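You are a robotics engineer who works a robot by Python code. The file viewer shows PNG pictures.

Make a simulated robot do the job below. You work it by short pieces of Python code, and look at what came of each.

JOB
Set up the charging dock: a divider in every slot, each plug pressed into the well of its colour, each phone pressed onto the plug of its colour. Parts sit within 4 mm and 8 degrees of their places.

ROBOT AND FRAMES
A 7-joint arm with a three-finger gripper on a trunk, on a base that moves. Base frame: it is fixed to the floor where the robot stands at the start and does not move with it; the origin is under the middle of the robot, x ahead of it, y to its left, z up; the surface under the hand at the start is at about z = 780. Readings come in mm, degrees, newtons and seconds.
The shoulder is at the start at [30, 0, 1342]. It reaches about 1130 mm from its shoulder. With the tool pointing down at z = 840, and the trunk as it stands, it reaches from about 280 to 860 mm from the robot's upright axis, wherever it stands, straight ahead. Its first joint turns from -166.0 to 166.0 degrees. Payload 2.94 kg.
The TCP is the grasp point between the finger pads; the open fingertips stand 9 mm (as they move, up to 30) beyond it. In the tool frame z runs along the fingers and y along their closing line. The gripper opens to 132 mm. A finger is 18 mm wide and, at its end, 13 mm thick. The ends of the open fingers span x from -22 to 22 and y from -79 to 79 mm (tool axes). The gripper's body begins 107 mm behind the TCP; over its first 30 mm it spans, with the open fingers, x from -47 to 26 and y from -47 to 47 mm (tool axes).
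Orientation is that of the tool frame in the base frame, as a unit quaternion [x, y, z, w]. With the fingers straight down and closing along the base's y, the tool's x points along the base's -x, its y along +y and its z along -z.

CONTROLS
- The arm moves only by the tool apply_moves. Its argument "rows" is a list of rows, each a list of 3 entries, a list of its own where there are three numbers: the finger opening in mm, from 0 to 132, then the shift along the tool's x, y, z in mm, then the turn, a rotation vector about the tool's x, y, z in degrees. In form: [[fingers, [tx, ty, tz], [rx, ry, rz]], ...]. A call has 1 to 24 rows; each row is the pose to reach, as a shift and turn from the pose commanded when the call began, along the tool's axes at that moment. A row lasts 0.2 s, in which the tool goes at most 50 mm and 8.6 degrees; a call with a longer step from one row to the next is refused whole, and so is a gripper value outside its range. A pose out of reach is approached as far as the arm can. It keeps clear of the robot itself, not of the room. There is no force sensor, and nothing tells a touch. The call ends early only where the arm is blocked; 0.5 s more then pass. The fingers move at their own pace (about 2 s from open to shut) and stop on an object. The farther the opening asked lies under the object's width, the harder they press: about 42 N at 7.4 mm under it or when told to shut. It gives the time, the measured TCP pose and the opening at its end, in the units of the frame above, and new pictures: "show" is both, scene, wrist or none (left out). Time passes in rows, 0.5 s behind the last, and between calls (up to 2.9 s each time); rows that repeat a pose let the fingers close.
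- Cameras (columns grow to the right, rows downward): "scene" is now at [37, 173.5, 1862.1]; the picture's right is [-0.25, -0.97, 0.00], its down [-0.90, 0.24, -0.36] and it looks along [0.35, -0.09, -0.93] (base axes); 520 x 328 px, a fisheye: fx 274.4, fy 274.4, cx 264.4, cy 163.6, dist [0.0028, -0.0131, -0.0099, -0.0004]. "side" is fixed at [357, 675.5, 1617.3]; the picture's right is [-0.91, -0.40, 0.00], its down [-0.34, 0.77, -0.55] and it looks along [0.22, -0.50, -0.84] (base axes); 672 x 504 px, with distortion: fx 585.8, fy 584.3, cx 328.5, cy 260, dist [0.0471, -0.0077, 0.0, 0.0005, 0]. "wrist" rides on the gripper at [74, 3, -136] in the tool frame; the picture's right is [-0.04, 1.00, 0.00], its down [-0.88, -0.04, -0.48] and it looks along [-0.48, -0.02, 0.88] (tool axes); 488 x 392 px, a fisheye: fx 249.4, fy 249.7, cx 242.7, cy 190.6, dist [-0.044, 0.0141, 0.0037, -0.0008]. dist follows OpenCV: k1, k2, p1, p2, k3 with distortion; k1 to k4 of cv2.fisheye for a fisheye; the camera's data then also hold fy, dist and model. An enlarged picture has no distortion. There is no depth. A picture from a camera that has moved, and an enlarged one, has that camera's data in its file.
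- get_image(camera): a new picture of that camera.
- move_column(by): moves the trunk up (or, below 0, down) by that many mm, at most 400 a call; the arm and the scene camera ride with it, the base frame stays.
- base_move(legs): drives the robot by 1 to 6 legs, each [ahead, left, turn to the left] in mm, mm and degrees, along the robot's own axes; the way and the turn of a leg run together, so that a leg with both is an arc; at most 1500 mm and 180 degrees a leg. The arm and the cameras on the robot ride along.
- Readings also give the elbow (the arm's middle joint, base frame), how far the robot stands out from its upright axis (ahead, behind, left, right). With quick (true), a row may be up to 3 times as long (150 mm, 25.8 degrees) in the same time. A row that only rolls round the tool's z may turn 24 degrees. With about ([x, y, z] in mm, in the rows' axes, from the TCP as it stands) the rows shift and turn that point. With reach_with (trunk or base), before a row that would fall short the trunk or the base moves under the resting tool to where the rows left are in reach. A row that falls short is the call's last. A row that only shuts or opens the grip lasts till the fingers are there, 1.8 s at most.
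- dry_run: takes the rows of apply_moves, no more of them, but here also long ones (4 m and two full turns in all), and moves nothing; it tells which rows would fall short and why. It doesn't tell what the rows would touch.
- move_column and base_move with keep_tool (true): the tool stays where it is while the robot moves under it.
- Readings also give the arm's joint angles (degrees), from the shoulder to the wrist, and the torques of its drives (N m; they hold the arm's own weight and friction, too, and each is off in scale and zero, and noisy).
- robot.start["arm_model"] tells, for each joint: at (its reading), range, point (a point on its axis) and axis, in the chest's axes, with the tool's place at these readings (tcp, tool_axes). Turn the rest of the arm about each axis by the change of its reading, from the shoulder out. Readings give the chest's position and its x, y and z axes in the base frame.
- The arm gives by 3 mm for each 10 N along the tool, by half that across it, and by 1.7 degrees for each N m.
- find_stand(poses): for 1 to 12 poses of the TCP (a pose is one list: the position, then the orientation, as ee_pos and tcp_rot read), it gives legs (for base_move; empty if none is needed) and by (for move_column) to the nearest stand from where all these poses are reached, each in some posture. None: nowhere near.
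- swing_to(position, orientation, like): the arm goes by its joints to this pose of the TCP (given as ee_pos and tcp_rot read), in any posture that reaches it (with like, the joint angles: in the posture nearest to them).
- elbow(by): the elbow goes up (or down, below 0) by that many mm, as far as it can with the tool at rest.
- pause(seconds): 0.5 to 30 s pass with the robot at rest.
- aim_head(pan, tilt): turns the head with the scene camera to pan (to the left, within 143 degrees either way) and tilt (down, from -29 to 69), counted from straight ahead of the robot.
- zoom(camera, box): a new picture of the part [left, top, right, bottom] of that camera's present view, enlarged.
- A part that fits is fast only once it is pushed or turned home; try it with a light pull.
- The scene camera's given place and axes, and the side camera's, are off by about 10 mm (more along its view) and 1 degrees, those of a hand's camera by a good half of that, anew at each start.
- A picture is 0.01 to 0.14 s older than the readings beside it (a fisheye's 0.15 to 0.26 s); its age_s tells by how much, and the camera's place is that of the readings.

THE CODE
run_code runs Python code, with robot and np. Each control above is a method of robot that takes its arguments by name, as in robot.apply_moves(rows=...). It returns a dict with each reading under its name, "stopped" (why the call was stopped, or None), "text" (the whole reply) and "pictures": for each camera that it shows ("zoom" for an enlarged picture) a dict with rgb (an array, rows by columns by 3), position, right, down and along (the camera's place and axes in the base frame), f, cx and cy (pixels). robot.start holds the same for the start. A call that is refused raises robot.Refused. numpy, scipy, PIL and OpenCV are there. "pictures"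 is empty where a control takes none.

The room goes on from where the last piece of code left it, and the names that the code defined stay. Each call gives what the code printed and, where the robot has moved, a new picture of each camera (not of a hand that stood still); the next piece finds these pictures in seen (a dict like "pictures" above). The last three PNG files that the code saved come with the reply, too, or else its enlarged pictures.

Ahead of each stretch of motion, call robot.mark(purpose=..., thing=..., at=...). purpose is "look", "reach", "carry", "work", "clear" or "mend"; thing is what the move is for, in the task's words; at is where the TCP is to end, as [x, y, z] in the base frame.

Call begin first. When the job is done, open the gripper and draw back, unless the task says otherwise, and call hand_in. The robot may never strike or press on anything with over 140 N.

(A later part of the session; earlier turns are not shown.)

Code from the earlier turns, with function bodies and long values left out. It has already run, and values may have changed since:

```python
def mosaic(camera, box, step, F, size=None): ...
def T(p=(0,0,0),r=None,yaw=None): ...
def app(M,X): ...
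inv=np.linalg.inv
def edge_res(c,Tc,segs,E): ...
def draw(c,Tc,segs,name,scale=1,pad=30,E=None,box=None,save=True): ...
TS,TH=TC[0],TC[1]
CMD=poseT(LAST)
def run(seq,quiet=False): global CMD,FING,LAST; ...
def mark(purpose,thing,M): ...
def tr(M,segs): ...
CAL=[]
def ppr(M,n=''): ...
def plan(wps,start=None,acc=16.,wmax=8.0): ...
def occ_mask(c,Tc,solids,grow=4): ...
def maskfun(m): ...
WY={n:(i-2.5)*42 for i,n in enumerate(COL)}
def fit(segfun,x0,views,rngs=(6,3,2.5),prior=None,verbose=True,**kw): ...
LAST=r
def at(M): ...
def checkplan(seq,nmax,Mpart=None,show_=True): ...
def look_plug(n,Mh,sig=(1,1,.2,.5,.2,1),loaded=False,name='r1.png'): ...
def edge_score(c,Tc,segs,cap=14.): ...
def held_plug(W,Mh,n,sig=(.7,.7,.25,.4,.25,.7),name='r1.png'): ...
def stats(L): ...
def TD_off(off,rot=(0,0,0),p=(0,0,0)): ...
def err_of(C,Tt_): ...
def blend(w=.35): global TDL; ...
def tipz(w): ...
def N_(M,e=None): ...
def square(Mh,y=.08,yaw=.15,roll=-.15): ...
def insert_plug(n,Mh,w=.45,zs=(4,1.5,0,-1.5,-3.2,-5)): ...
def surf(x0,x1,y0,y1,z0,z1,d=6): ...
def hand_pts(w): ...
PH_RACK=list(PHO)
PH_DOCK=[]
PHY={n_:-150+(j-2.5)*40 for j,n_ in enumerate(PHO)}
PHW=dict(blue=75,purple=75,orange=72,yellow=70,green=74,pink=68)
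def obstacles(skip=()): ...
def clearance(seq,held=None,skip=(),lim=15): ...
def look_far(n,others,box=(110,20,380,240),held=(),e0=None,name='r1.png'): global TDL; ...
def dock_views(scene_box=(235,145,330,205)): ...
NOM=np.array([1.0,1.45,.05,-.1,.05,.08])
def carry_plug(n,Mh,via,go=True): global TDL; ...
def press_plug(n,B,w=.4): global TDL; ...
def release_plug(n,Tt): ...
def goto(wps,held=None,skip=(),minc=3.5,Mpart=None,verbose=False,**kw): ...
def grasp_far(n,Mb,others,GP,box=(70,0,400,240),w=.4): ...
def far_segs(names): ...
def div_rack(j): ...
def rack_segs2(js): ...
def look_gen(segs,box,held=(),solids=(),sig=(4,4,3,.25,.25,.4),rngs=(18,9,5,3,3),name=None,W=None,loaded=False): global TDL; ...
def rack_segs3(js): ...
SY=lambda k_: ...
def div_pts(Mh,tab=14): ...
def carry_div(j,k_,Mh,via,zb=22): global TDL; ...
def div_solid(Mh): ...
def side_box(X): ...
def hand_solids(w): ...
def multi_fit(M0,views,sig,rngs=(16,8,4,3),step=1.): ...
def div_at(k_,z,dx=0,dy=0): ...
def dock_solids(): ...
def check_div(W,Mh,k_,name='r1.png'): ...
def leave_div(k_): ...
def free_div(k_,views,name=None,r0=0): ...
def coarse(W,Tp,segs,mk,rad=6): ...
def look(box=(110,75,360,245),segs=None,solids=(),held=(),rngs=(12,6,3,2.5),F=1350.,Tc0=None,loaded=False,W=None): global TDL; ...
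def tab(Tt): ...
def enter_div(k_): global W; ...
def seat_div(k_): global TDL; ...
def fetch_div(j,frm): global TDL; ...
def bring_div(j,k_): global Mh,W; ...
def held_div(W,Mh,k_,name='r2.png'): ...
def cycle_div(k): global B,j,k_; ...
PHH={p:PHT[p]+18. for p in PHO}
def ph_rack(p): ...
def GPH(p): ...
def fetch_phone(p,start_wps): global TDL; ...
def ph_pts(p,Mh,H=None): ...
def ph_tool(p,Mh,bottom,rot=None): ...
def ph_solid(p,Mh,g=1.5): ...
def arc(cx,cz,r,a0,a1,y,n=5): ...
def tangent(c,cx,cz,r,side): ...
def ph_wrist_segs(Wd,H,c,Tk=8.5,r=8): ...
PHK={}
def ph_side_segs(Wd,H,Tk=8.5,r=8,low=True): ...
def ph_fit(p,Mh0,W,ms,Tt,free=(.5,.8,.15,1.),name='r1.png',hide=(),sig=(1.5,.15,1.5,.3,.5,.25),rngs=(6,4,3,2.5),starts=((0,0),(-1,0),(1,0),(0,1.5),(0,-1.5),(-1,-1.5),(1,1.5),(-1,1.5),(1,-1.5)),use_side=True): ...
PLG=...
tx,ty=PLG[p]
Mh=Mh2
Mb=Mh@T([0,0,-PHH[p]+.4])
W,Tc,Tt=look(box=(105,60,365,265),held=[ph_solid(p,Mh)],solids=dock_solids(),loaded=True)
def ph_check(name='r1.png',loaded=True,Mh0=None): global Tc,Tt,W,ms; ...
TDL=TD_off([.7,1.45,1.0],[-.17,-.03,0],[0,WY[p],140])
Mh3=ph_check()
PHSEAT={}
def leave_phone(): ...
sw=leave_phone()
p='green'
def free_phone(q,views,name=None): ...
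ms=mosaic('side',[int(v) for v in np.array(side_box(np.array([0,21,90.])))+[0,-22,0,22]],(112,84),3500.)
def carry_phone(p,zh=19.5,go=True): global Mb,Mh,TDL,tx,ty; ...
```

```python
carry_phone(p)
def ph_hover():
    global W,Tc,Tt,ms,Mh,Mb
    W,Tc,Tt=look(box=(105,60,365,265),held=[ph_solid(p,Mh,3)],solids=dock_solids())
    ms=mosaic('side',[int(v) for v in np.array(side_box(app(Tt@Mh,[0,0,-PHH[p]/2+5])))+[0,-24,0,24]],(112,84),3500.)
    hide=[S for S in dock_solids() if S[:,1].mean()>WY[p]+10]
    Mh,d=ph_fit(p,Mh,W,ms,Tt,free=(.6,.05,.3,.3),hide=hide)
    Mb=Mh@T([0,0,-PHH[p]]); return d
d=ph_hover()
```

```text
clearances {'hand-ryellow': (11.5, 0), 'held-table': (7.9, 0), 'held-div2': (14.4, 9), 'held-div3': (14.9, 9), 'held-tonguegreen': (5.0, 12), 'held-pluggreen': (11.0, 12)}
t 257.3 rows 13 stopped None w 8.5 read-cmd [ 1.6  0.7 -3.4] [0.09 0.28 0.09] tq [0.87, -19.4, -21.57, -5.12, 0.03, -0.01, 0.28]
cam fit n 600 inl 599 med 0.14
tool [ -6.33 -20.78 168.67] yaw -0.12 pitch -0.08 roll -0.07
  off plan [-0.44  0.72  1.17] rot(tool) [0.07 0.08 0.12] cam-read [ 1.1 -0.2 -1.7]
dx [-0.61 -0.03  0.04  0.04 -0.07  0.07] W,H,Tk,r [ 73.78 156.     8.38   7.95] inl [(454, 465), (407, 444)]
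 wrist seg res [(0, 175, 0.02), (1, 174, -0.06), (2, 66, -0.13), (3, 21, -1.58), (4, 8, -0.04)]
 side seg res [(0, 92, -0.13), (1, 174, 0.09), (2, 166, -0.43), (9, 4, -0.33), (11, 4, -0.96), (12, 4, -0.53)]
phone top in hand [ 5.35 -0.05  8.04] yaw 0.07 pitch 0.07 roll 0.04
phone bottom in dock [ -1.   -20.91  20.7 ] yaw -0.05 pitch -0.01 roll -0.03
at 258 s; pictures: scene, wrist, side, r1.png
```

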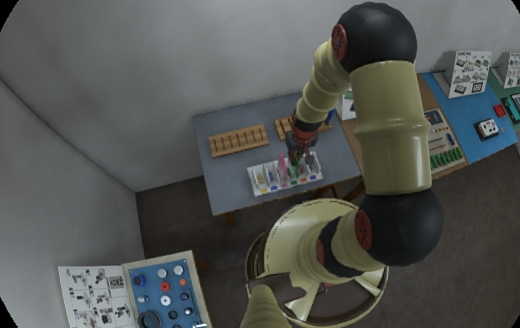

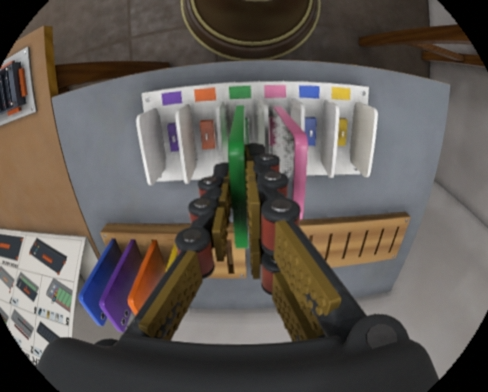

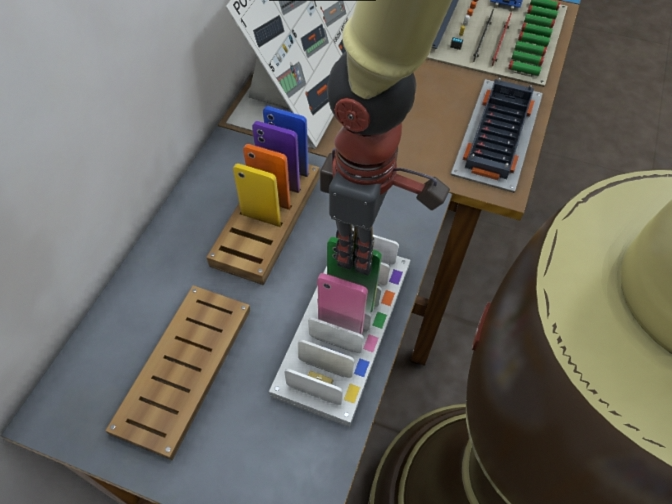

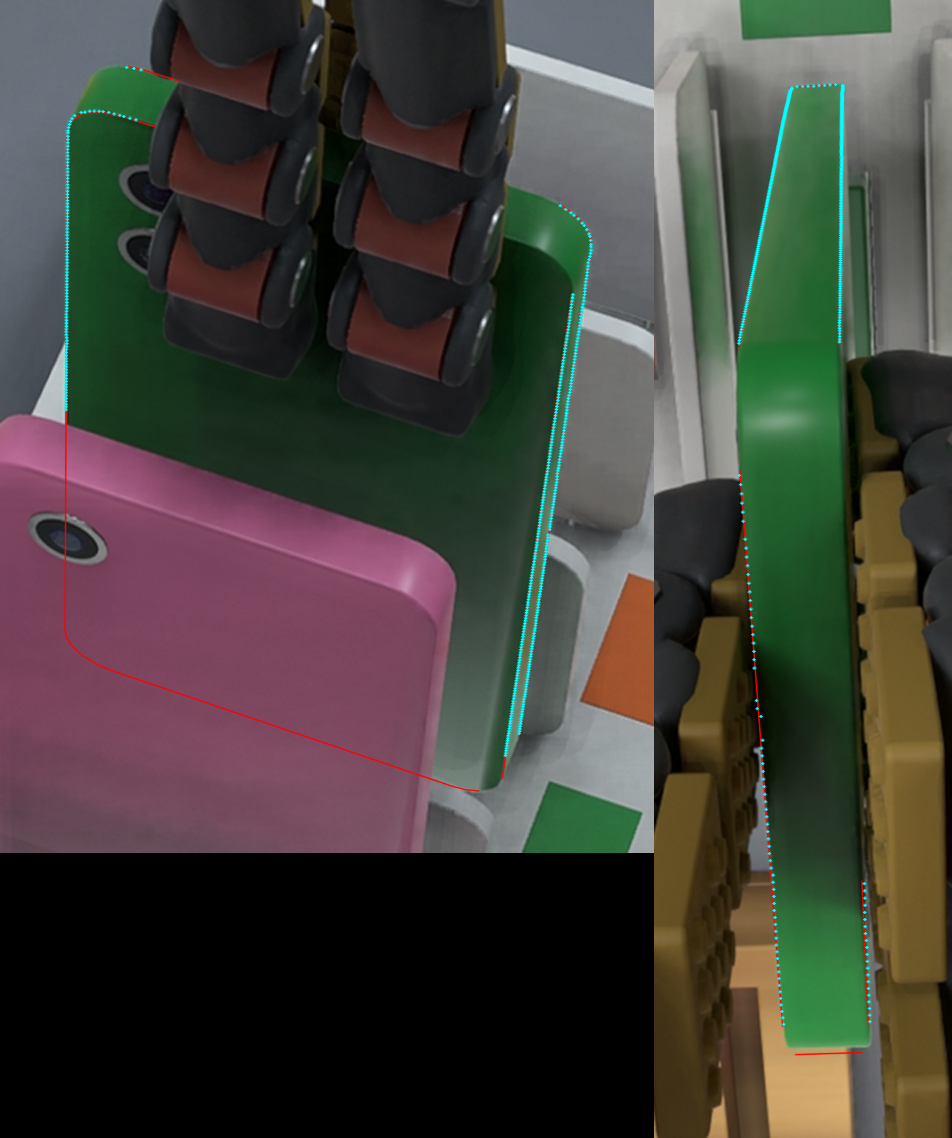

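```python
NOMP=np.array([.75,1.45,.9,-.14,0,0])
def ph_insert(w=.5,zend=10.):
    global TDL,Mh3
    e=err_of(*CAL[-1]); e2=w*e+(1-w)*NOMP; print('error now',e.round(2),'used',e2.round(2)); TDL=TD_off(e2[:3],e2[3:],Tt[:3,3])
    z0=(inv(TDL)@CMD@Mb)[2,3]
    zs=[z for z in (19.5,17.6,16.2,15,13.6,12) if z<z0-.6]+[zend]
    mark('work',p+' phone',TDL@T([tx,ty,8.])@inv(Mb))
    run([(2.5,TDL@T([tx,ty,z])@inv(Mb)) for z in zs])
    Mh3=ph_check(); print('err',err_of(*CAL[-1]).round(2))
ph_insert()
```

```text
error now [ 0.38  2.19  1.78 -0.17  0.13 -0.04] used [ 0.56  1.82  1.34 -0.15  0.07 -0.02]
t 259.7 rows 7 stopped None w 8.5 read-cmd [ 0.4 -0.5 -2.6] [0.22 0.22 0.11] tq [0.84, -19.29, -20.3, -4.53, 0.04, -0.47, 0.29]
cam fit n 578 inl 575 med 0.16
tool [ -5.29 -21.16 157.27] yaw -0.11 pitch -0.13 roll -0.03
  off plan [-0.04  0.29 -0.7 ] rot(tool) [-0.02  0.06  0.04] cam-read [-2.1  0.8 -0.4]
bottom if it has not moved in the hand [ -0.08 -21.18   9.29] yaw -0.04 pitch -0.06 roll 0.02
dx [-0.14  0.01  0.27  0.02 -0.05 -0.  ] W,H,Tk,r [ 73.81 156.     8.36   8.01] inl [(429, 434), (415, 446)]
 wrist seg res [(0, 175, -0.02), (1, 175, -0.01), (2, 67, -0.11), (3, 21, -1.52), (4, 8, 0.03)]
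 side seg res [(0, 79, -0.22), (1, 171, -0.02), (2, 152, -0.44), (9, 4, -0.29), (11, 4, -0.35), (12, 4, -0.28)]
phone top in hand [ 5.19 -0.05  8.31] yaw 0.07 pitch 0.12 roll 0.06
phone bottom in dock [ -0.11 -21.13   9.57] yaw -0.04 pitch -0.01 roll 0.03
err [ 0.51  2.07  0.65 -0.14  0.12 -0.06]
at 260 s; pictures: scene, wrist, side, r1.png
```

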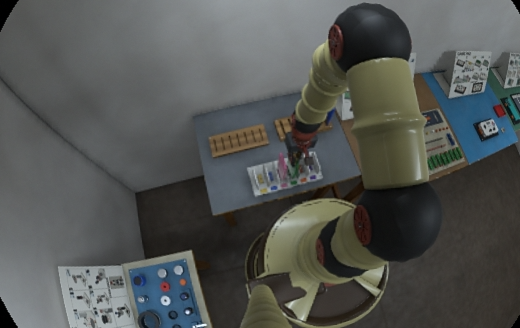

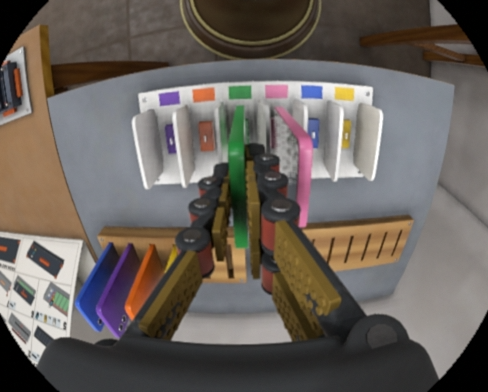

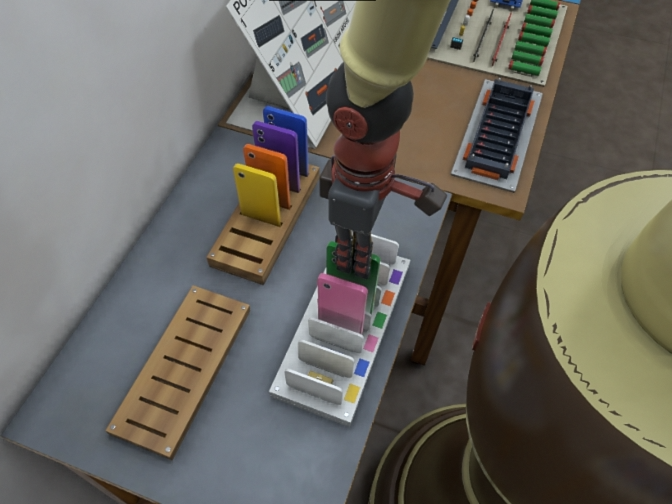

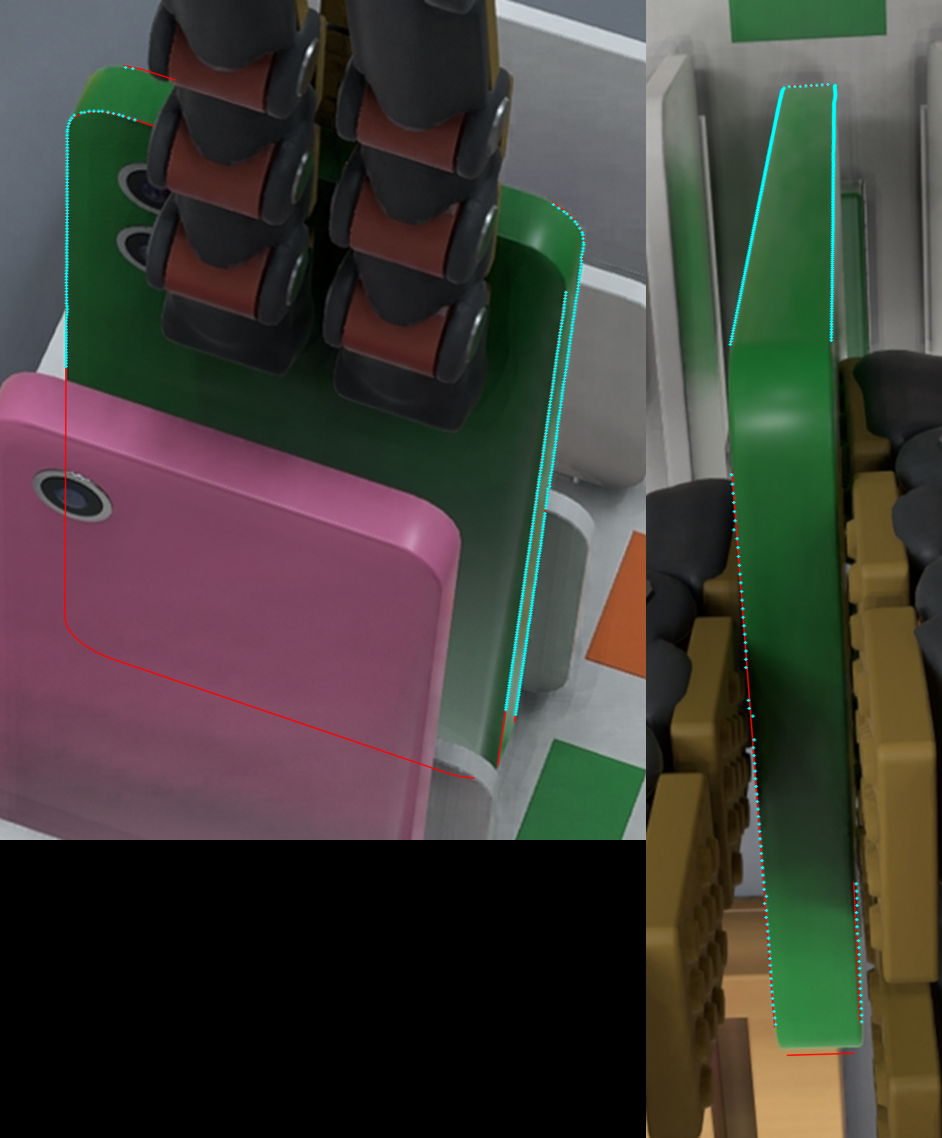

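```python
def ph_press(over=11.,pull=1.7):
    global TDL,Mh3,EFREE,ZSEAT
    e=err_of(*CAL[-1]); e2=.6*e+.4*NOMP; e2[2]=np.clip(e2[2],.3,1.1); EFREE=e2; TDL=TD_off(e2[:3],e2[3:],Tt[:3,3])
    zs=[7.2,4.2,1.2,8.2-over+1.3,8.2-over]
    run([(2.5,TDL@T([tx,ty,z])@inv(Mb)) for z in zs])
    Mh3=ph_check(name=None); ZSEAT=(Tt@Mb)[2,3]; print('seat',round(ZSEAT,2),'err',err_of(*CAL[-1]).round(2))
def ph_pull(pull=1.6):
    global Mh3
    z=ZSEAT+.25
    run([(2.5,TDL@T([tx,ty,q])@inv(Mb)) for q in (z-7.5,z-4,z-1.2,z+pull*.4,z+pull)])
    Mh3=ph_check(); print('rose by',round((Tt@Mb)[2,3]-ZSEAT,2),'err',err_of(*CAL[-1]).round(2),'free',EFREE.round(2))
ph_press()
assert ZSEAT<9.0
ph_pull()
```

```text
t 261.4 rows 5 stopped None w 8.5 read-cmd [ -0.    0.1 -13.3] [-0.03  0.46  0.01] tq [0.9, -10.11, -12.03, -3.91, 0.03, -1.71, 0.33]
cam fit n 578 inl 577 med 0.17
tool [ -4.14 -21.55 156.34] yaw -0.11 pitch -0.49 roll 0.02
  off plan [ 1.11 -0.11 11.18] rot(tool) [-0.07  0.42  0.04] cam-read [ 0.5 -0.1 -1.5]
bottom if it has not moved in the hand [  0.14 -21.44   8.34] yaw -0.04 pitch -0.42 roll 0.07
dx [-0.15  0.02  0.28  0.12  0.    0.01] W,H,Tk,r [ 73.8  156.     8.37   8.01] inl [(423, 432), (411, 446)]
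 wrist seg res [(0, 175, -0.01), (1, 175, -0.03), (2, 67, -0.1), (3, 21, -1.44), (4, 8, 0.03)]
 side seg res [(0, 78, -0.2), (1, 171, -0.02), (2, 151, -0.44), (9, 4, -0.28), (11, 4, -0.52), (12, 4, -0.24)]
phone top in hand [ 5.2  -0.1   8.32] yaw 0.08 pitch 0.07 roll 0.16
phone bottom in dock [ -0.02 -21.16   8.62] yaw -0.03 pitch -0.42 roll 0.19
seat 8.34 err [ 1.7   1.68 11.93 -0.07  0.49 -0.08]
t 263.0 rows 5 stopped None w 8.5 read-cmd [ 0.  -1.  -0.4] [-0.14  0.22  0.13] tq [0.3, -22.39, -23.01, -5.02, -0.08, -0.14, 0.32]
cam fit n 580 inl 573 med 0.16
tool [ -5.24 -21.66 156.57] yaw -0.13 pitch -0.11 roll 0.03
  off plan [ 0.01 -0.21 -1.59] rot(tool) [-0.07  0.04  0.06] cam-read [-0.5  0.9 -1.3]
bottom if it has not moved in the hand [  0.03 -21.53   8.6 ] yaw -0.06 pitch -0.04 roll 0.07
dx [-0.12  0.02  0.28  0.16  0.02  0.02] W,H,Tk,r [ 73.8  156.     8.37   8.  ] inl [(424, 434), (412, 446)]
 wrist seg res [(0, 175, -0.02), (1, 175, -0.04), (2, 67, -0.11), (3, 21, -1.43), (4, 8, -0.05)]
 side seg res [(0, 79, -0.17), (1, 170, 0.02), (2, 152, -0.42), (9, 4, -0.24), (10, 4, -1.08), (11, 4, -0.55), (12, 4, -0.27)]
phone top in hand [ 5.24 -0.12  8.32] yaw 0.10 pitch 0.05 roll 0.20
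phone bottom in dock [ -0.14 -21.17   8.88] yaw -0.03 pitch -0.06 roll 0.23
rose by 0.26 err [ 0.61  1.61 -0.84 -0.07  0.11 -0.09] free [ 0.6   1.82  0.75 -0.14  0.07 -0.03]
at 264 s; pictures: scene, wrist, side, r1.png
```

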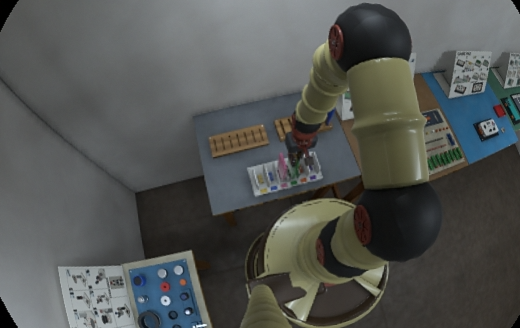

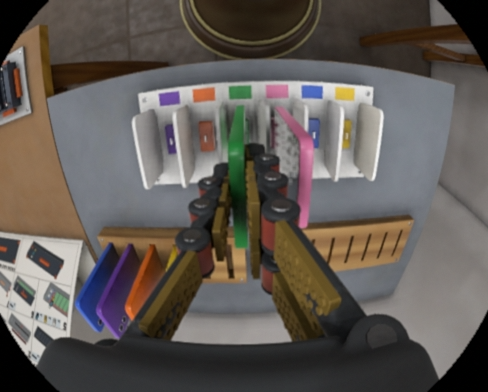

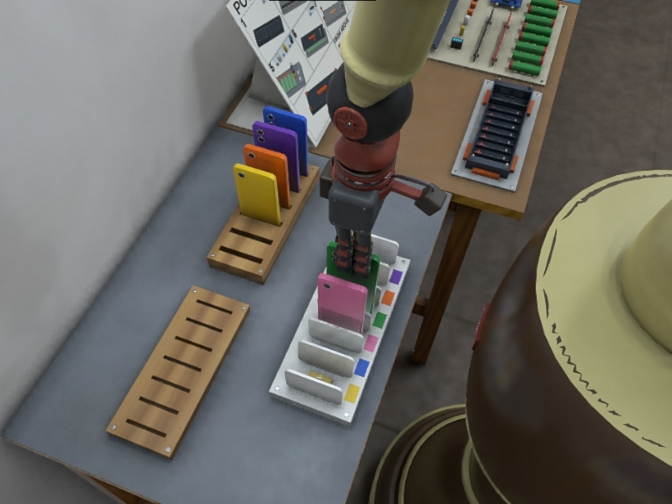

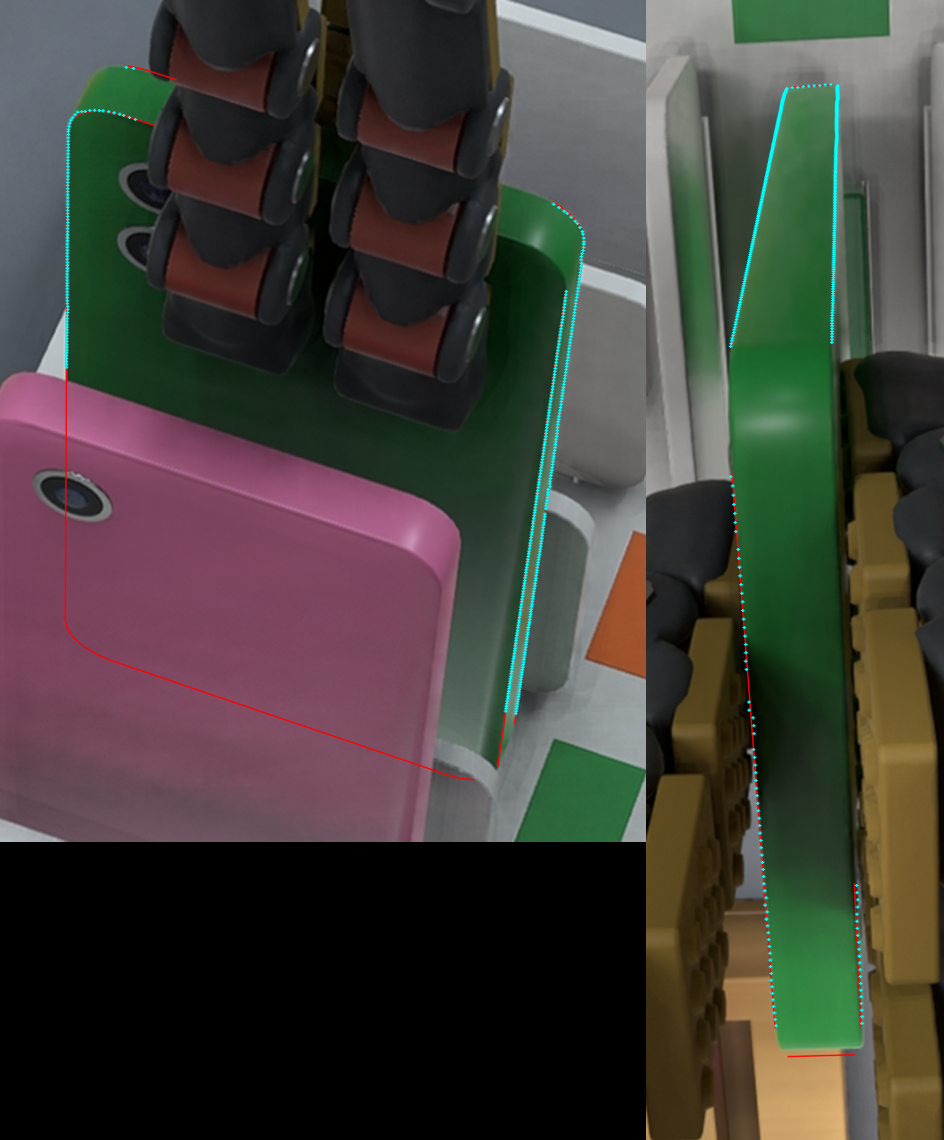

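```python
sw=leave_phone()
p='yellow'
fetch_phone(p,sw)
def carry_phone(p,via,zh=19.5,go=True):
    global TDL,Mh,Mb,tx,ty
    Mh=inv(GPH(p)); Mb=Mh@T([0,0,-PHH[p]]); tx,ty=PLG[p]; y0=PHY[p]
    if p in PH_RACK: PH_RACK.remove(p)
    PHK[p]=8.4
    TDL=TD_off([.6,1.6,.9],NOM[3:],[0,ty,150]); P=lambda b:TDL@T(b)@inv(Mb)
    wps=[dict(M=N_(ph_tool(p,Mh,[200,y0,4])),v=16),dict(M=P([200,y0,50]),r=26)]+[dict(M=P(v_),r=50) for v_ in via]
    wps+=[dict(M=P([tx,ty,80]),r=24),dict(M=P([tx,ty,38]),v=22),dict(M=P([tx,ty,zh]),v=9)]
    seq=plan(wps); checkplan(seq,24,Mb,show_=not go); b=clearance(seq,held=ph_pts(p,Mh),skip=('prack',),lim=25)
    assert all(v[0]>4 for v in b.values())
    if go:
        mark('carry',p+' phone',P([tx,ty,8])); run(seq)
carry_phone(p,[[85,88,84]],go=False)
```

```text
t 264.5 rows 1 stopped None w 20.7 read-cmd [ 0.  -1.  -2.1] [-0.02  0.23  0.13] tq [0.5, -19.59, -21.07, -4.42, -0.12, 0.01, 0.38]
clearances {'hand-dpink': (8.0, 0), 'hand-dgreen': (5.4, 2), 'hand-ryellow': (5.1, 10), 'hand-rorange': (5.2, 12)}
t 268.5 rows 14 stopped None w 8.6 read-cmd [ 0.1 -0.8 -1.4] [-0.01  0.05  0.08] tq [0.48, -33.17, -25.93, -8.0, -0.01, -0.08, 0.31]
  2.5 [ 199.91 -129.62   -9.8 ] yaw 0.00 pitch -0.00 roll -0.00
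  2.5 [ 199.92 -129.6     5.25] yaw -0.00 pitch -0.00 roll 0.00
  2.5 [ 199.96 -129.8    27.57] yaw -0.00 pitch -0.00 roll 0.00
  2.5 [ 189.88 -110.82   52.84] yaw -0.00 pitch -0.00 roll 0.00
  2.5 [169.86 -72.86  58.91] yaw -0.00 pitch -0.00 roll 0.00
  2.5 [149.82 -34.88  64.83] yaw -0.00 pitch -0.00 roll 0.00
  2.5 [129.79   3.09  70.76] yaw -0.00 pitch -0.00 roll 0.00
  2.5 [109.76  41.07  76.68] yaw -0.00 pitch -0.00 roll 0.00
  2.5 [84.39 75.58 81.44] yaw -0.00 pitch -0.00 roll 0.00
  2.5 [46.75 95.56 82.18] yaw -0.00 pitch -0.00 roll 0.00
  2.5 [ 14.05 102.21  79.55] yaw -0.00 pitch -0.00 roll 0.00
  2.5 [  0.51 104.92  64.21] yaw -0.00 pitch -0.00 roll 0.00
  2.5 [  0.1  105.    44.33] yaw -0.00 pitch -0.00 roll 0.00
  2.5 [  0.1  105.    33.93] yaw -0.00 pitch -0.00 roll 0.00
  2.5 [  0.1  105.    25.45] yaw -0.00 pitch -0.00 roll 0.00
  2.5 [  0.1 105.   19.5] yaw -0.00 pitch -0.00 roll 0.00
clearances {'hand-rorange': (11.4, 1), 'held-table': (7.8, 0), 'held-div5': (14.7, 12), 'held-div6': (14.6, 15), 'held-tongueyellow': (4.5, 15), 'held-plugyellow': (10.5, 15), 'held-dock': (18.5, 15)}
at 269 s; pictures: scene, wrist, side
```

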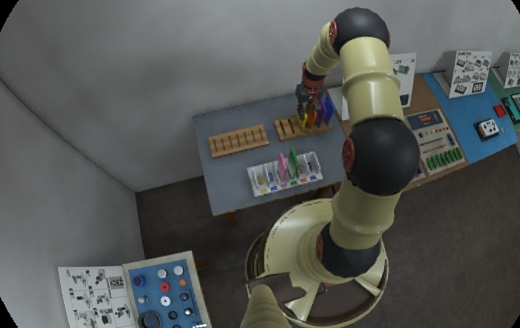

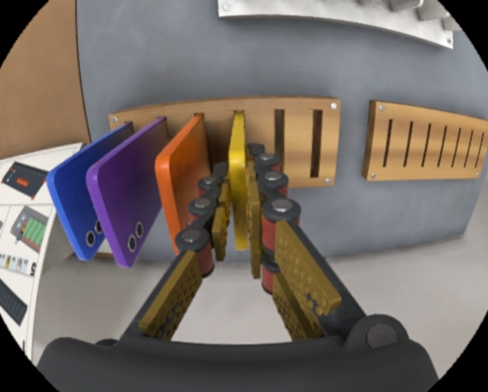

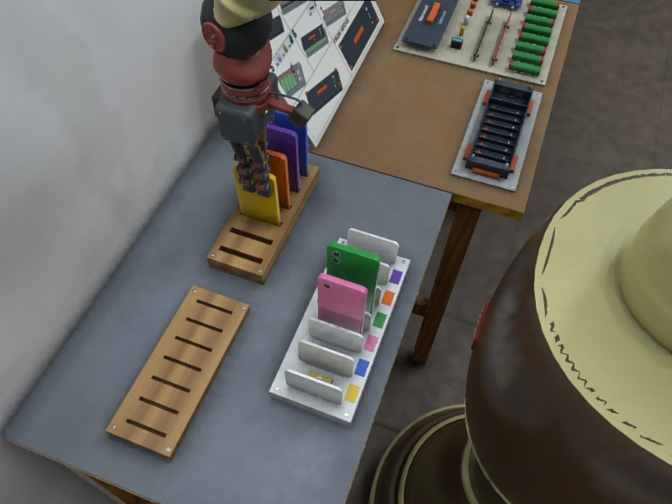

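```python
carry_phone(p,[[85,88,84]])
d=ph_hover()
```

```text
clearances {'hand-rorange': (11.4, 1), 'held-table': (7.8, 0), 'held-div5': (14.7, 12), 'held-div6': (14.6, 15), 'held-tongueyellow': (4.5, 15), 'held-plugyellow': (10.5, 15), 'held-dock': (18.5, 15)}
t 272.8 rows 16 stopped None w 8.6 read-cmd [-1.5  0.1 -2.3] [0.1  0.16 0.08] tq [0.48, -21.81, -21.83, -4.4, -0.06, -0.13, 0.35]
cam fit n 470 inl 463 med 0.15
tool [ -6.67 105.58 156.66] yaw -0.14 pitch -0.10 roll -0.03
  off plan [ 1.23  0.58 -0.84] rot(tool) [0.03 0.1  0.14] cam-read [-0.5  0.2 -2.3]
dx [-0.23  0.1   0.53 -0.3  -0.13 -0.01] W,H,Tk,r [ 69.7  146.     8.66   8.  ] inl [(404, 506), (311, 394)]
 wrist seg res [(0, 142, 0.5), (1, 155, -0.03), (2, 67, -0.03), (3, 12, -0.2), (4, 9, -0.04), (5, 9, 0.0)]
 side seg res [(0, 162, 0.07), (1, 162, 0.04), (2, 162, -0.88), (9, 4, -0.81)]
phone top in hand [7.7  0.26 8.53] yaw -0.01 pitch 0.13 roll -0.30
phone bottom in dock [  1.13 104.97  19.18] yaw -0.16 pitch 0.03 roll -0.34
at 273 s; pictures: scene, wrist, side, r1.png
```

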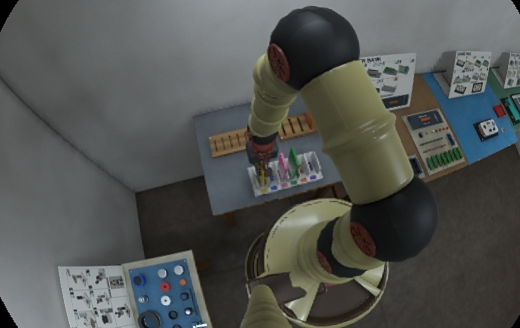

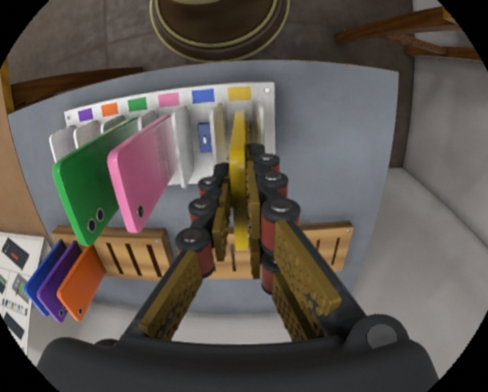

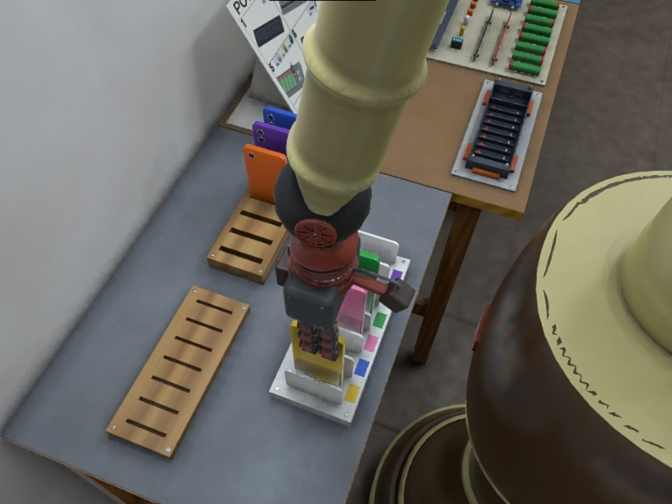

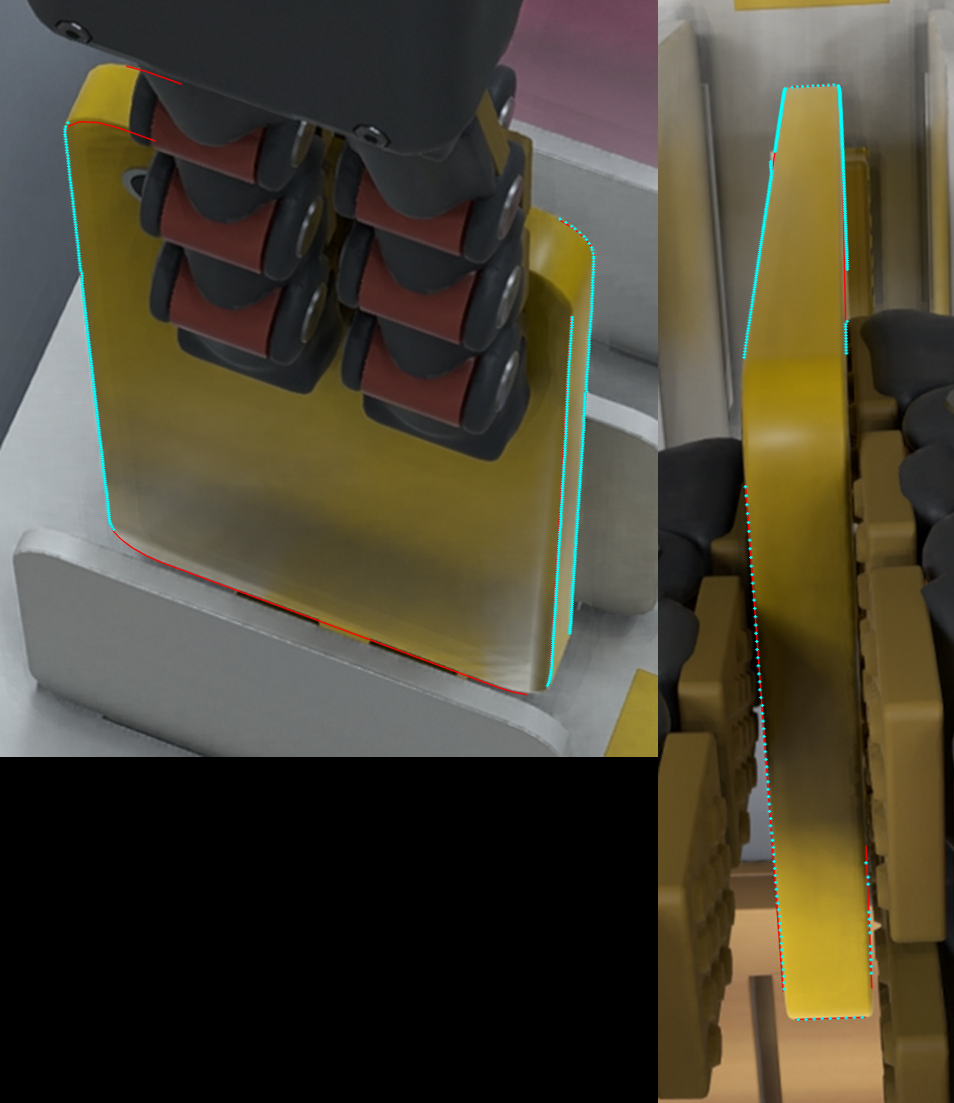

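```python
ph_insert(w=.55)
```

```text
error now [ 1.84  2.18  0.08 -0.13  0.15 -0.06] used [ 1.35  1.85  0.45 -0.14  0.08 -0.03]
t 274.8 rows 6 stopped None w 8.6 read-cmd [-0.7 -0.3 -0.1] [0.09 0.17 0.21] tq [0.44, -21.82, -22.63, -4.9, -0.03, -0.53, 0.32]
cam fit n 459 inl 454 med 0.15
tool [ -7.14 104.87 146.01] yaw -0.15 pitch -0.40 roll 0.31
  off plan [ 0.47  0.09 -1.47] rot(tool) [-0.01  0.26  0.16] cam-read [-0.3  0.6  0.7]
bottom if it has not moved in the hand [ -0.06 105.09   8.49] yaw -0.16 pitch -0.26 roll 0.01
dx [-0.09  0.02  0.13 -0.03 -0.03 -0.01] W,H,Tk,r [ 69.7  146.     8.66   8.03] inl [(370, 481), (309, 403)]
 wrist seg res [(0, 150, 0.48), (1, 156, 0.0), (2, 67, 0.14), (3, 12, -0.5), (4, 9, 0.01), (5, 9, -0.01)]
 side seg res [(0, 151, 0.01), (1, 162, 0.06), (2, 151, -0.9), (9, 4, -0.79)]
phone top in hand [7.59 0.3  8.66] yaw -0.02 pitch 0.16 roll -0.33
phone bottom in dock [ -0.09 105.06   8.62] yaw -0.17 pitch -0.24 roll -0.02
err [ 1.81  1.91 -1.02 -0.12  0.35 -0.19]
at 275 s; pictures: scene, wrist, side, r1.png
```

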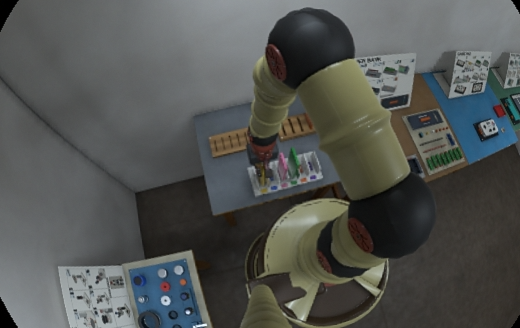

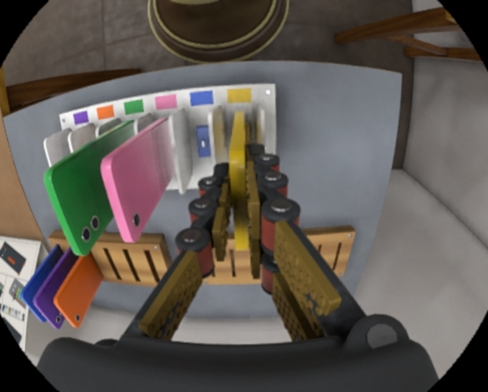

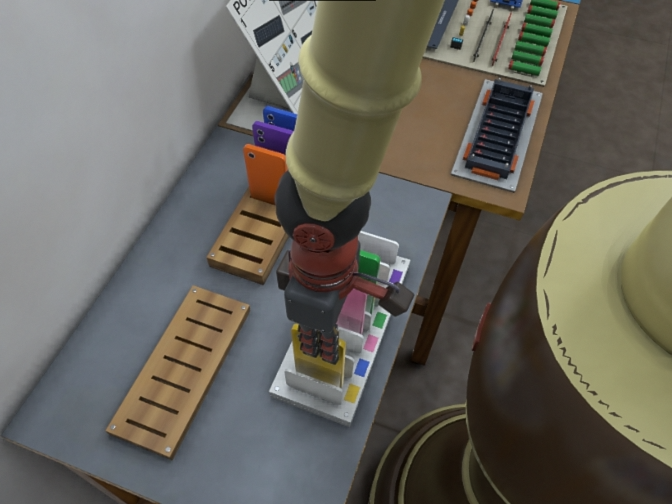

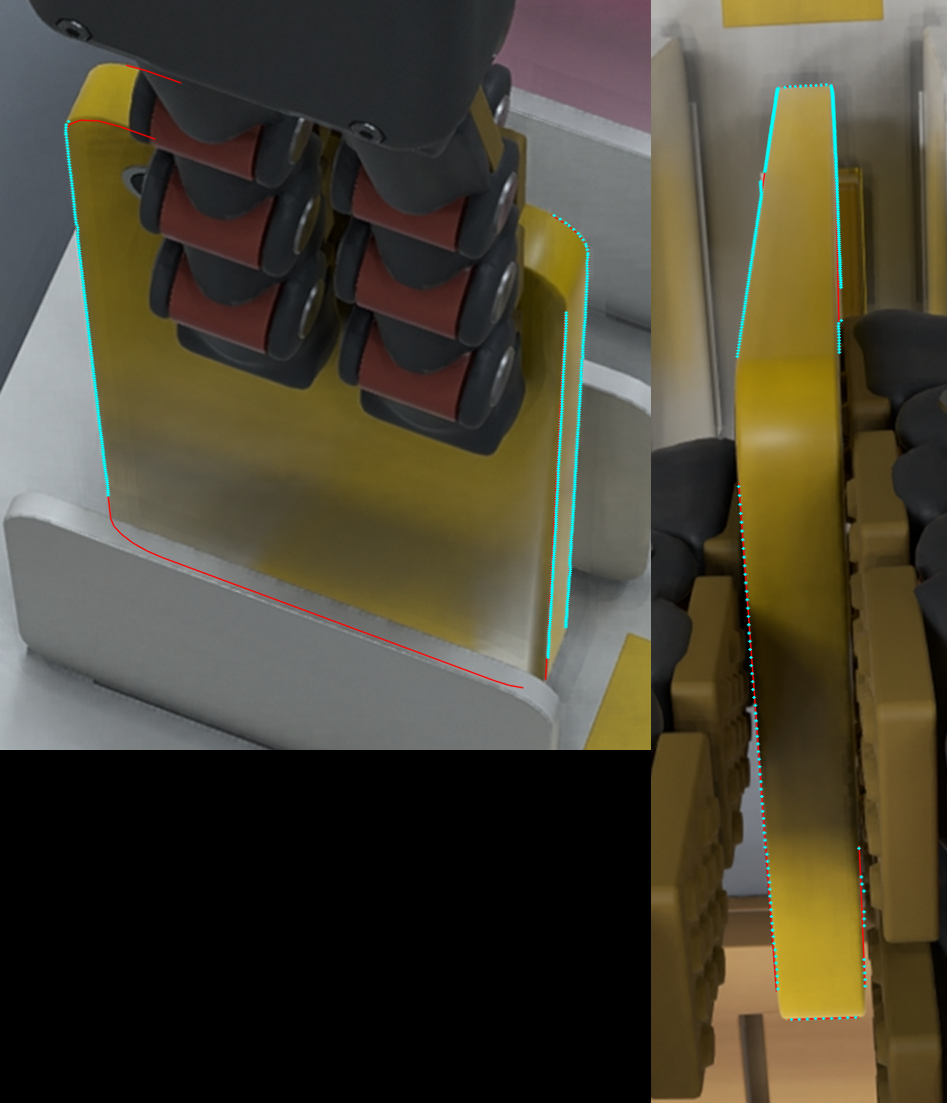

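```python
ph_press()
assert ZSEAT<9.0
ph_pull()
```

```text
t 276.3 rows 5 stopped None w 8.6 read-cmd [ -1.   -0.2 -12.2] [-0.27  0.51  0.3 ] tq [1.26, -10.9, -12.96, -4.17, -0.08, -1.57, 0.34]
cam fit n 459 inl 449 med 0.15
tool [ -6.91 104.1  145.6 ] yaw -0.12 pitch -0.47 roll 0.56
  off plan [ 0.71 -0.68 10.92] rot(tool) [-0.26  0.33  0.14] cam-read [-0.  -0.3 -0.9]
bottom if it has not moved in the hand [  0.01 104.92   8.08] yaw -0.14 pitch -0.33 roll 0.26
dx [-0.07  0.01  0.12  0.02 -0.01 -0.  ] W,H,Tk,r [ 69.7  146.     8.66   8.02] inl [(367, 482), (303, 393)]
 wrist seg res [(0, 141, 0.5), (1, 157, -0.01), (2, 67, 0.13), (3, 10, -0.55), (4, 9, 0.01), (5, 9, -0.01)]
 side seg res [(0, 151, 0.01), (1, 162, 0.06), (2, 151, -0.92), (9, 4, -0.87)]
phone top in hand [7.63 0.26 8.65] yaw -0.02 pitch 0.14 roll -0.28
phone bottom in dock [ -0.05 104.97   8.19] yaw -0.14 pitch -0.33 roll 0.28
seat 8.08 err [ 2.05  1.02 11.23  0.13  0.54 -0.25]
t 278.0 rows 5 stopped None w 8.6 read-cmd [-0.6 -0.1  0.2] [0.08 0.29 0.3 ] tq [0.27, -23.28, -23.57, -5.42, -0.05, -0.48, 0.24]
cam fit n 461 inl 454 med 0.14
tool [ -7.46 104.9  145.8 ] yaw -0.15 pitch -0.26 roll 0.29
  off plan [ 0.16  0.12 -1.62] rot(tool) [0.01 0.13 0.16] cam-read [ 0.2  0.2 -1. ]
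bottom if it has not moved in the hand [ -0.05 105.07   8.29] yaw -0.16 pitch -0.13 roll -0.01
dx [-0.1   0.02  0.13 -0.01 -0.01 -0.01] W,H,Tk,r [ 69.71 146.     8.66   8.03] inl [(375, 481), (303, 401)]
 wrist seg res [(0, 148, 0.47), (1, 156, -0.0), (2, 67, 0.15), (3, 12, -0.21), (4, 9, 0.03), (5, 9, -0.02)]
 side seg res [(0, 151, 0.0), (1, 162, 0.04), (2, 151, -0.92), (9, 4, -0.8)]
phone top in hand [7.59 0.29 8.66] yaw -0.02 pitch 0.15 roll -0.31
phone bottom in dock [ -0.11 105.07   8.43] yaw -0.17 pitch -0.11 roll -0.02
rose by 0.22 err [ 1.55  1.86 -1.31 -0.14  0.34 -0.28] free [ 1.39  1.73  0.3  -0.13  0.21 -0.12]
at 279 s; pictures: scene, wrist, side, r1.png
```

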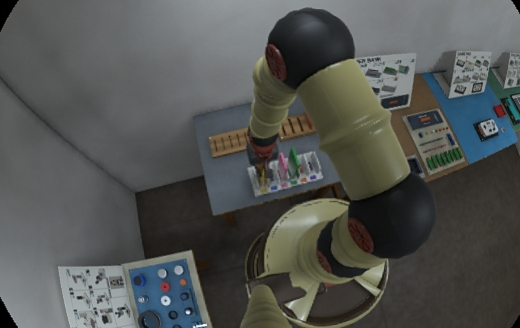

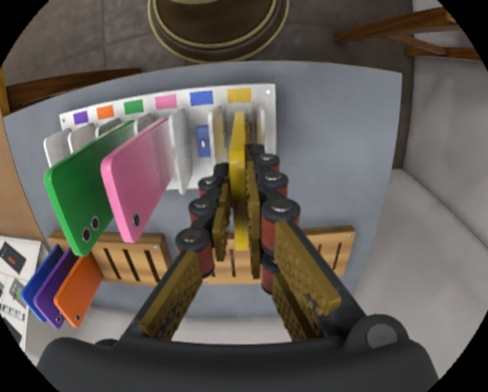

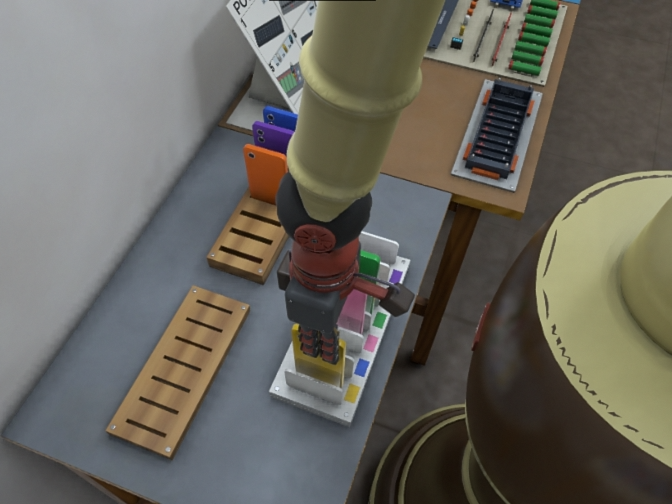

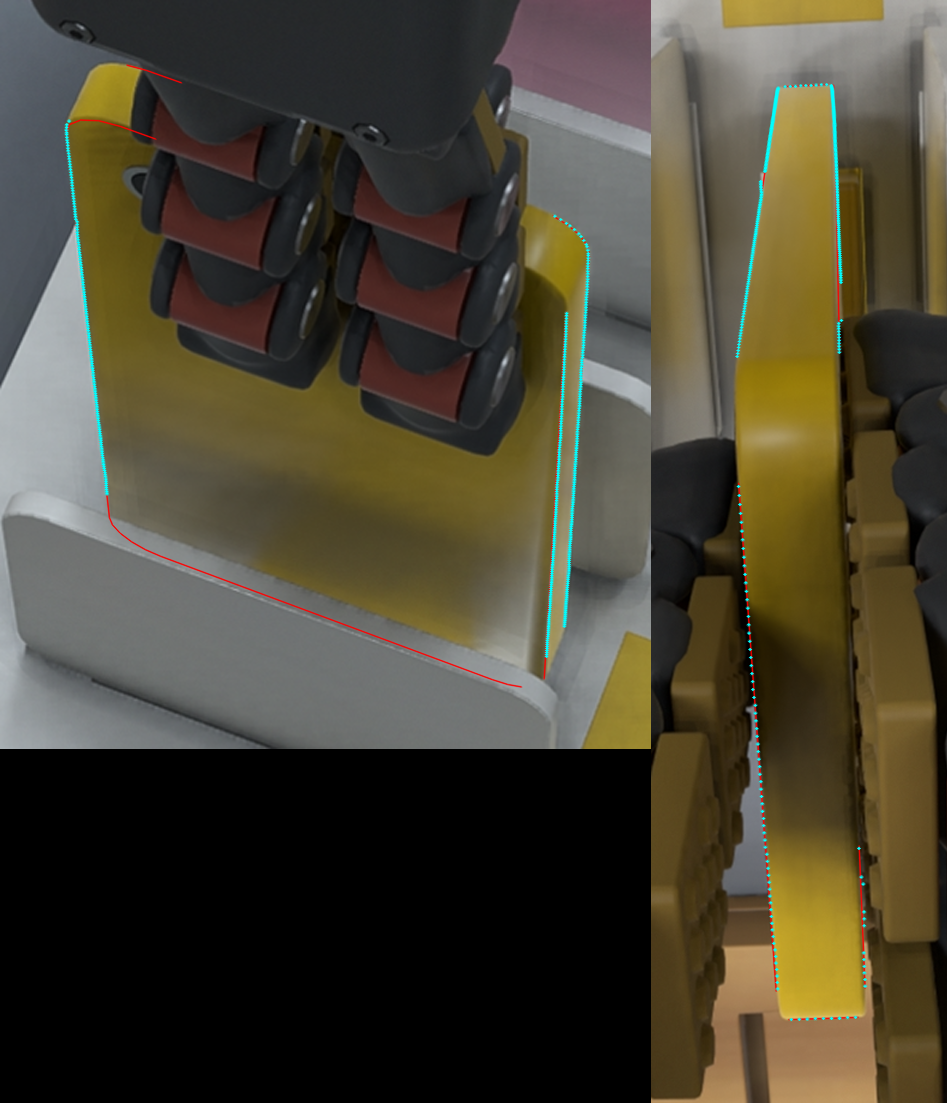

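```python
sw=leave_phone()
p='orange'
fetch_phone(p,sw)
carry_phone(p,[[92,-73,84]],go=False)
```

```text
t 279.5 rows 1 stopped None w 20.9 read-cmd [-2.1 -0.9 -1.5] [0.08 0.29 0.3 ] tq [0.43, -20.74, -20.67, -4.03, -0.09, -0.14, 0.32]
clearances {'hand-dyellow': (5.8, 0), 'hand-rpurple': (5.2, 15), 'hand-rorange': (5.0, 13)}
t 284.9 rows 17 stopped None w 8.5 read-cmd [ 1.3 -0.3 -4.1] [0.1  0.16 0.2 ] tq [-0.04, -33.95, -25.7, -8.05, 0.2, 0.01, 0.3]
  2.5 [ 199.73 -169.61  -10.11] yaw 0.00 pitch -0.00 roll -0.00
  2.5 [ 199.75 -169.59    4.85] yaw -0.00 pitch -0.00 roll 0.00
  2.5 [ 199.87 -169.79   26.84] yaw -0.00 pitch -0.00 roll 0.00
  2.5 [ 185.6  -157.07   54.18] yaw -0.00 pitch -0.00 roll 0.00
  2.5 [ 154.45 -129.09   64.34] yaw -0.00 pitch -0.00 roll 0.00
  2.5 [ 123.14 -101.14   74.12] yaw -0.00 pitch -0.00 roll 0.00
  2.5 [ 87.1  -78.84  80.92] yaw -0.00 pitch -0.00 roll 0.00
  2.5 [ 45.93 -68.16  82.  ] yaw -0.00 pitch -0.00 roll 0.00
  2.5 [ 13.39 -64.74  79.29] yaw -0.00 pitch -0.00 roll 0.00
  2.5 [  0.26 -63.36  63.74] yaw -0.00 pitch -0.00 roll 0.00
  2.5 [ -0.08 -63.32  44.06] yaw -0.00 pitch -0.00 roll 0.00
  2.5 [ -0.08 -63.32  33.83] yaw -0.00 pitch -0.00 roll 0.00
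  2.5 [ -0.08 -63.32  25.4 ] yaw -0.00 pitch -0.00 roll 0.00
  2.5 [ -0.08 -63.32  19.5 ] yaw -0.00 pitch -0.00 roll 0.00
clearances {'hand-rpurple': (11.4, 0), 'held-table': (7.9, 0), 'held-div1': (14.5, 13), 'held-div2': (14.9, 10), 'hand-dgreen': (13.2, 13), 'held-tongueorange': (4.8, 13), 'held-plugorange': (10.8, 13), 'held-dock': (18.8, 13)}
at 285 s; pictures: scene, wrist, side
```

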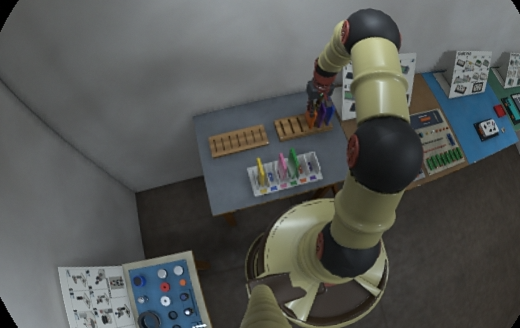

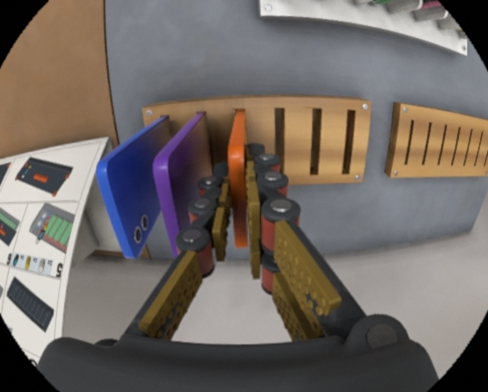

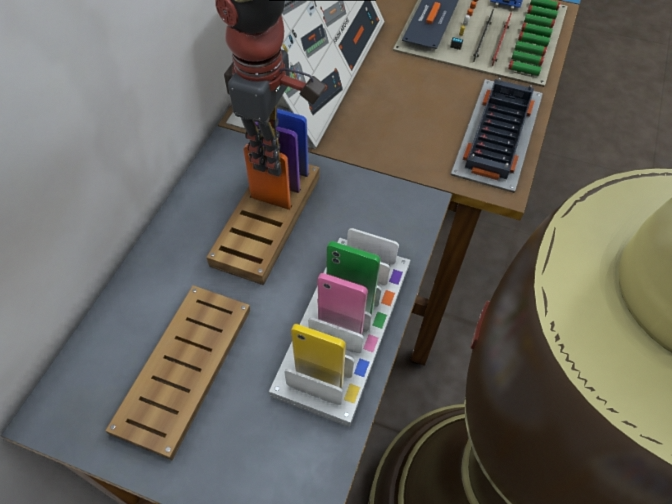

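```python
carry_phone(p,[[92,-73,84]],zh=21.5)
d=ph_hover()
```

```text
clearances {'hand-rpurple': (11.4, 0), 'held-table': (8.1, 0), 'held-div1': (14.4, 9), 'held-div2': (14.9, 9), 'hand-dgreen': (13.2, 12), 'held-tongueorange': (6.8, 12), 'held-plugorange': (12.8, 12), 'held-dock': (20.8, 12)}
t 288.5 rows 13 stopped None w 8.5 read-cmd [-0.3  0.5 -0.2] [-0.25  0.16 -0.03] tq [0.46, -20.36, -22.12, -5.24, -0.02, 0.01, 0.35]
cam fit n 475 inl 470 med 0.12
tool [ -2.41 -61.98 161.51] yaw -0.11 pitch -1.29 roll 0.13
  off plan [ 4.67  1.34 -1.99] rot(tool) [-0.13  1.29  0.11] cam-read [ 3.9  0.9 -1.5]
dx [-1.35  0.02 -0.6   0.21 -0.57 -0.01] W,H,Tk,r [ 71.25 150.     8.25   8.11] inl [(67, 178), (294, 412)]
 wrist seg res [(0, 148, 0.04), (1, 167, 0.05), (2, 64, 0.3), (3, 17, -2.16), (4, 8, 0.01), (5, 8, -0.02)]
 side seg res [(1, 125, -0.28), (2, 40, 0.43), (12, 4, -0.96)]
phone top in hand [ 5.35 -0.09  7.4 ] yaw -0.01 pitch 0.57 roll 0.21
phone bottom in dock [  1.24 -61.2   18.79] yaw -0.13 pitch -0.72 roll 0.34
at 289 s; pictures: scene, wrist, side, r1.png
```

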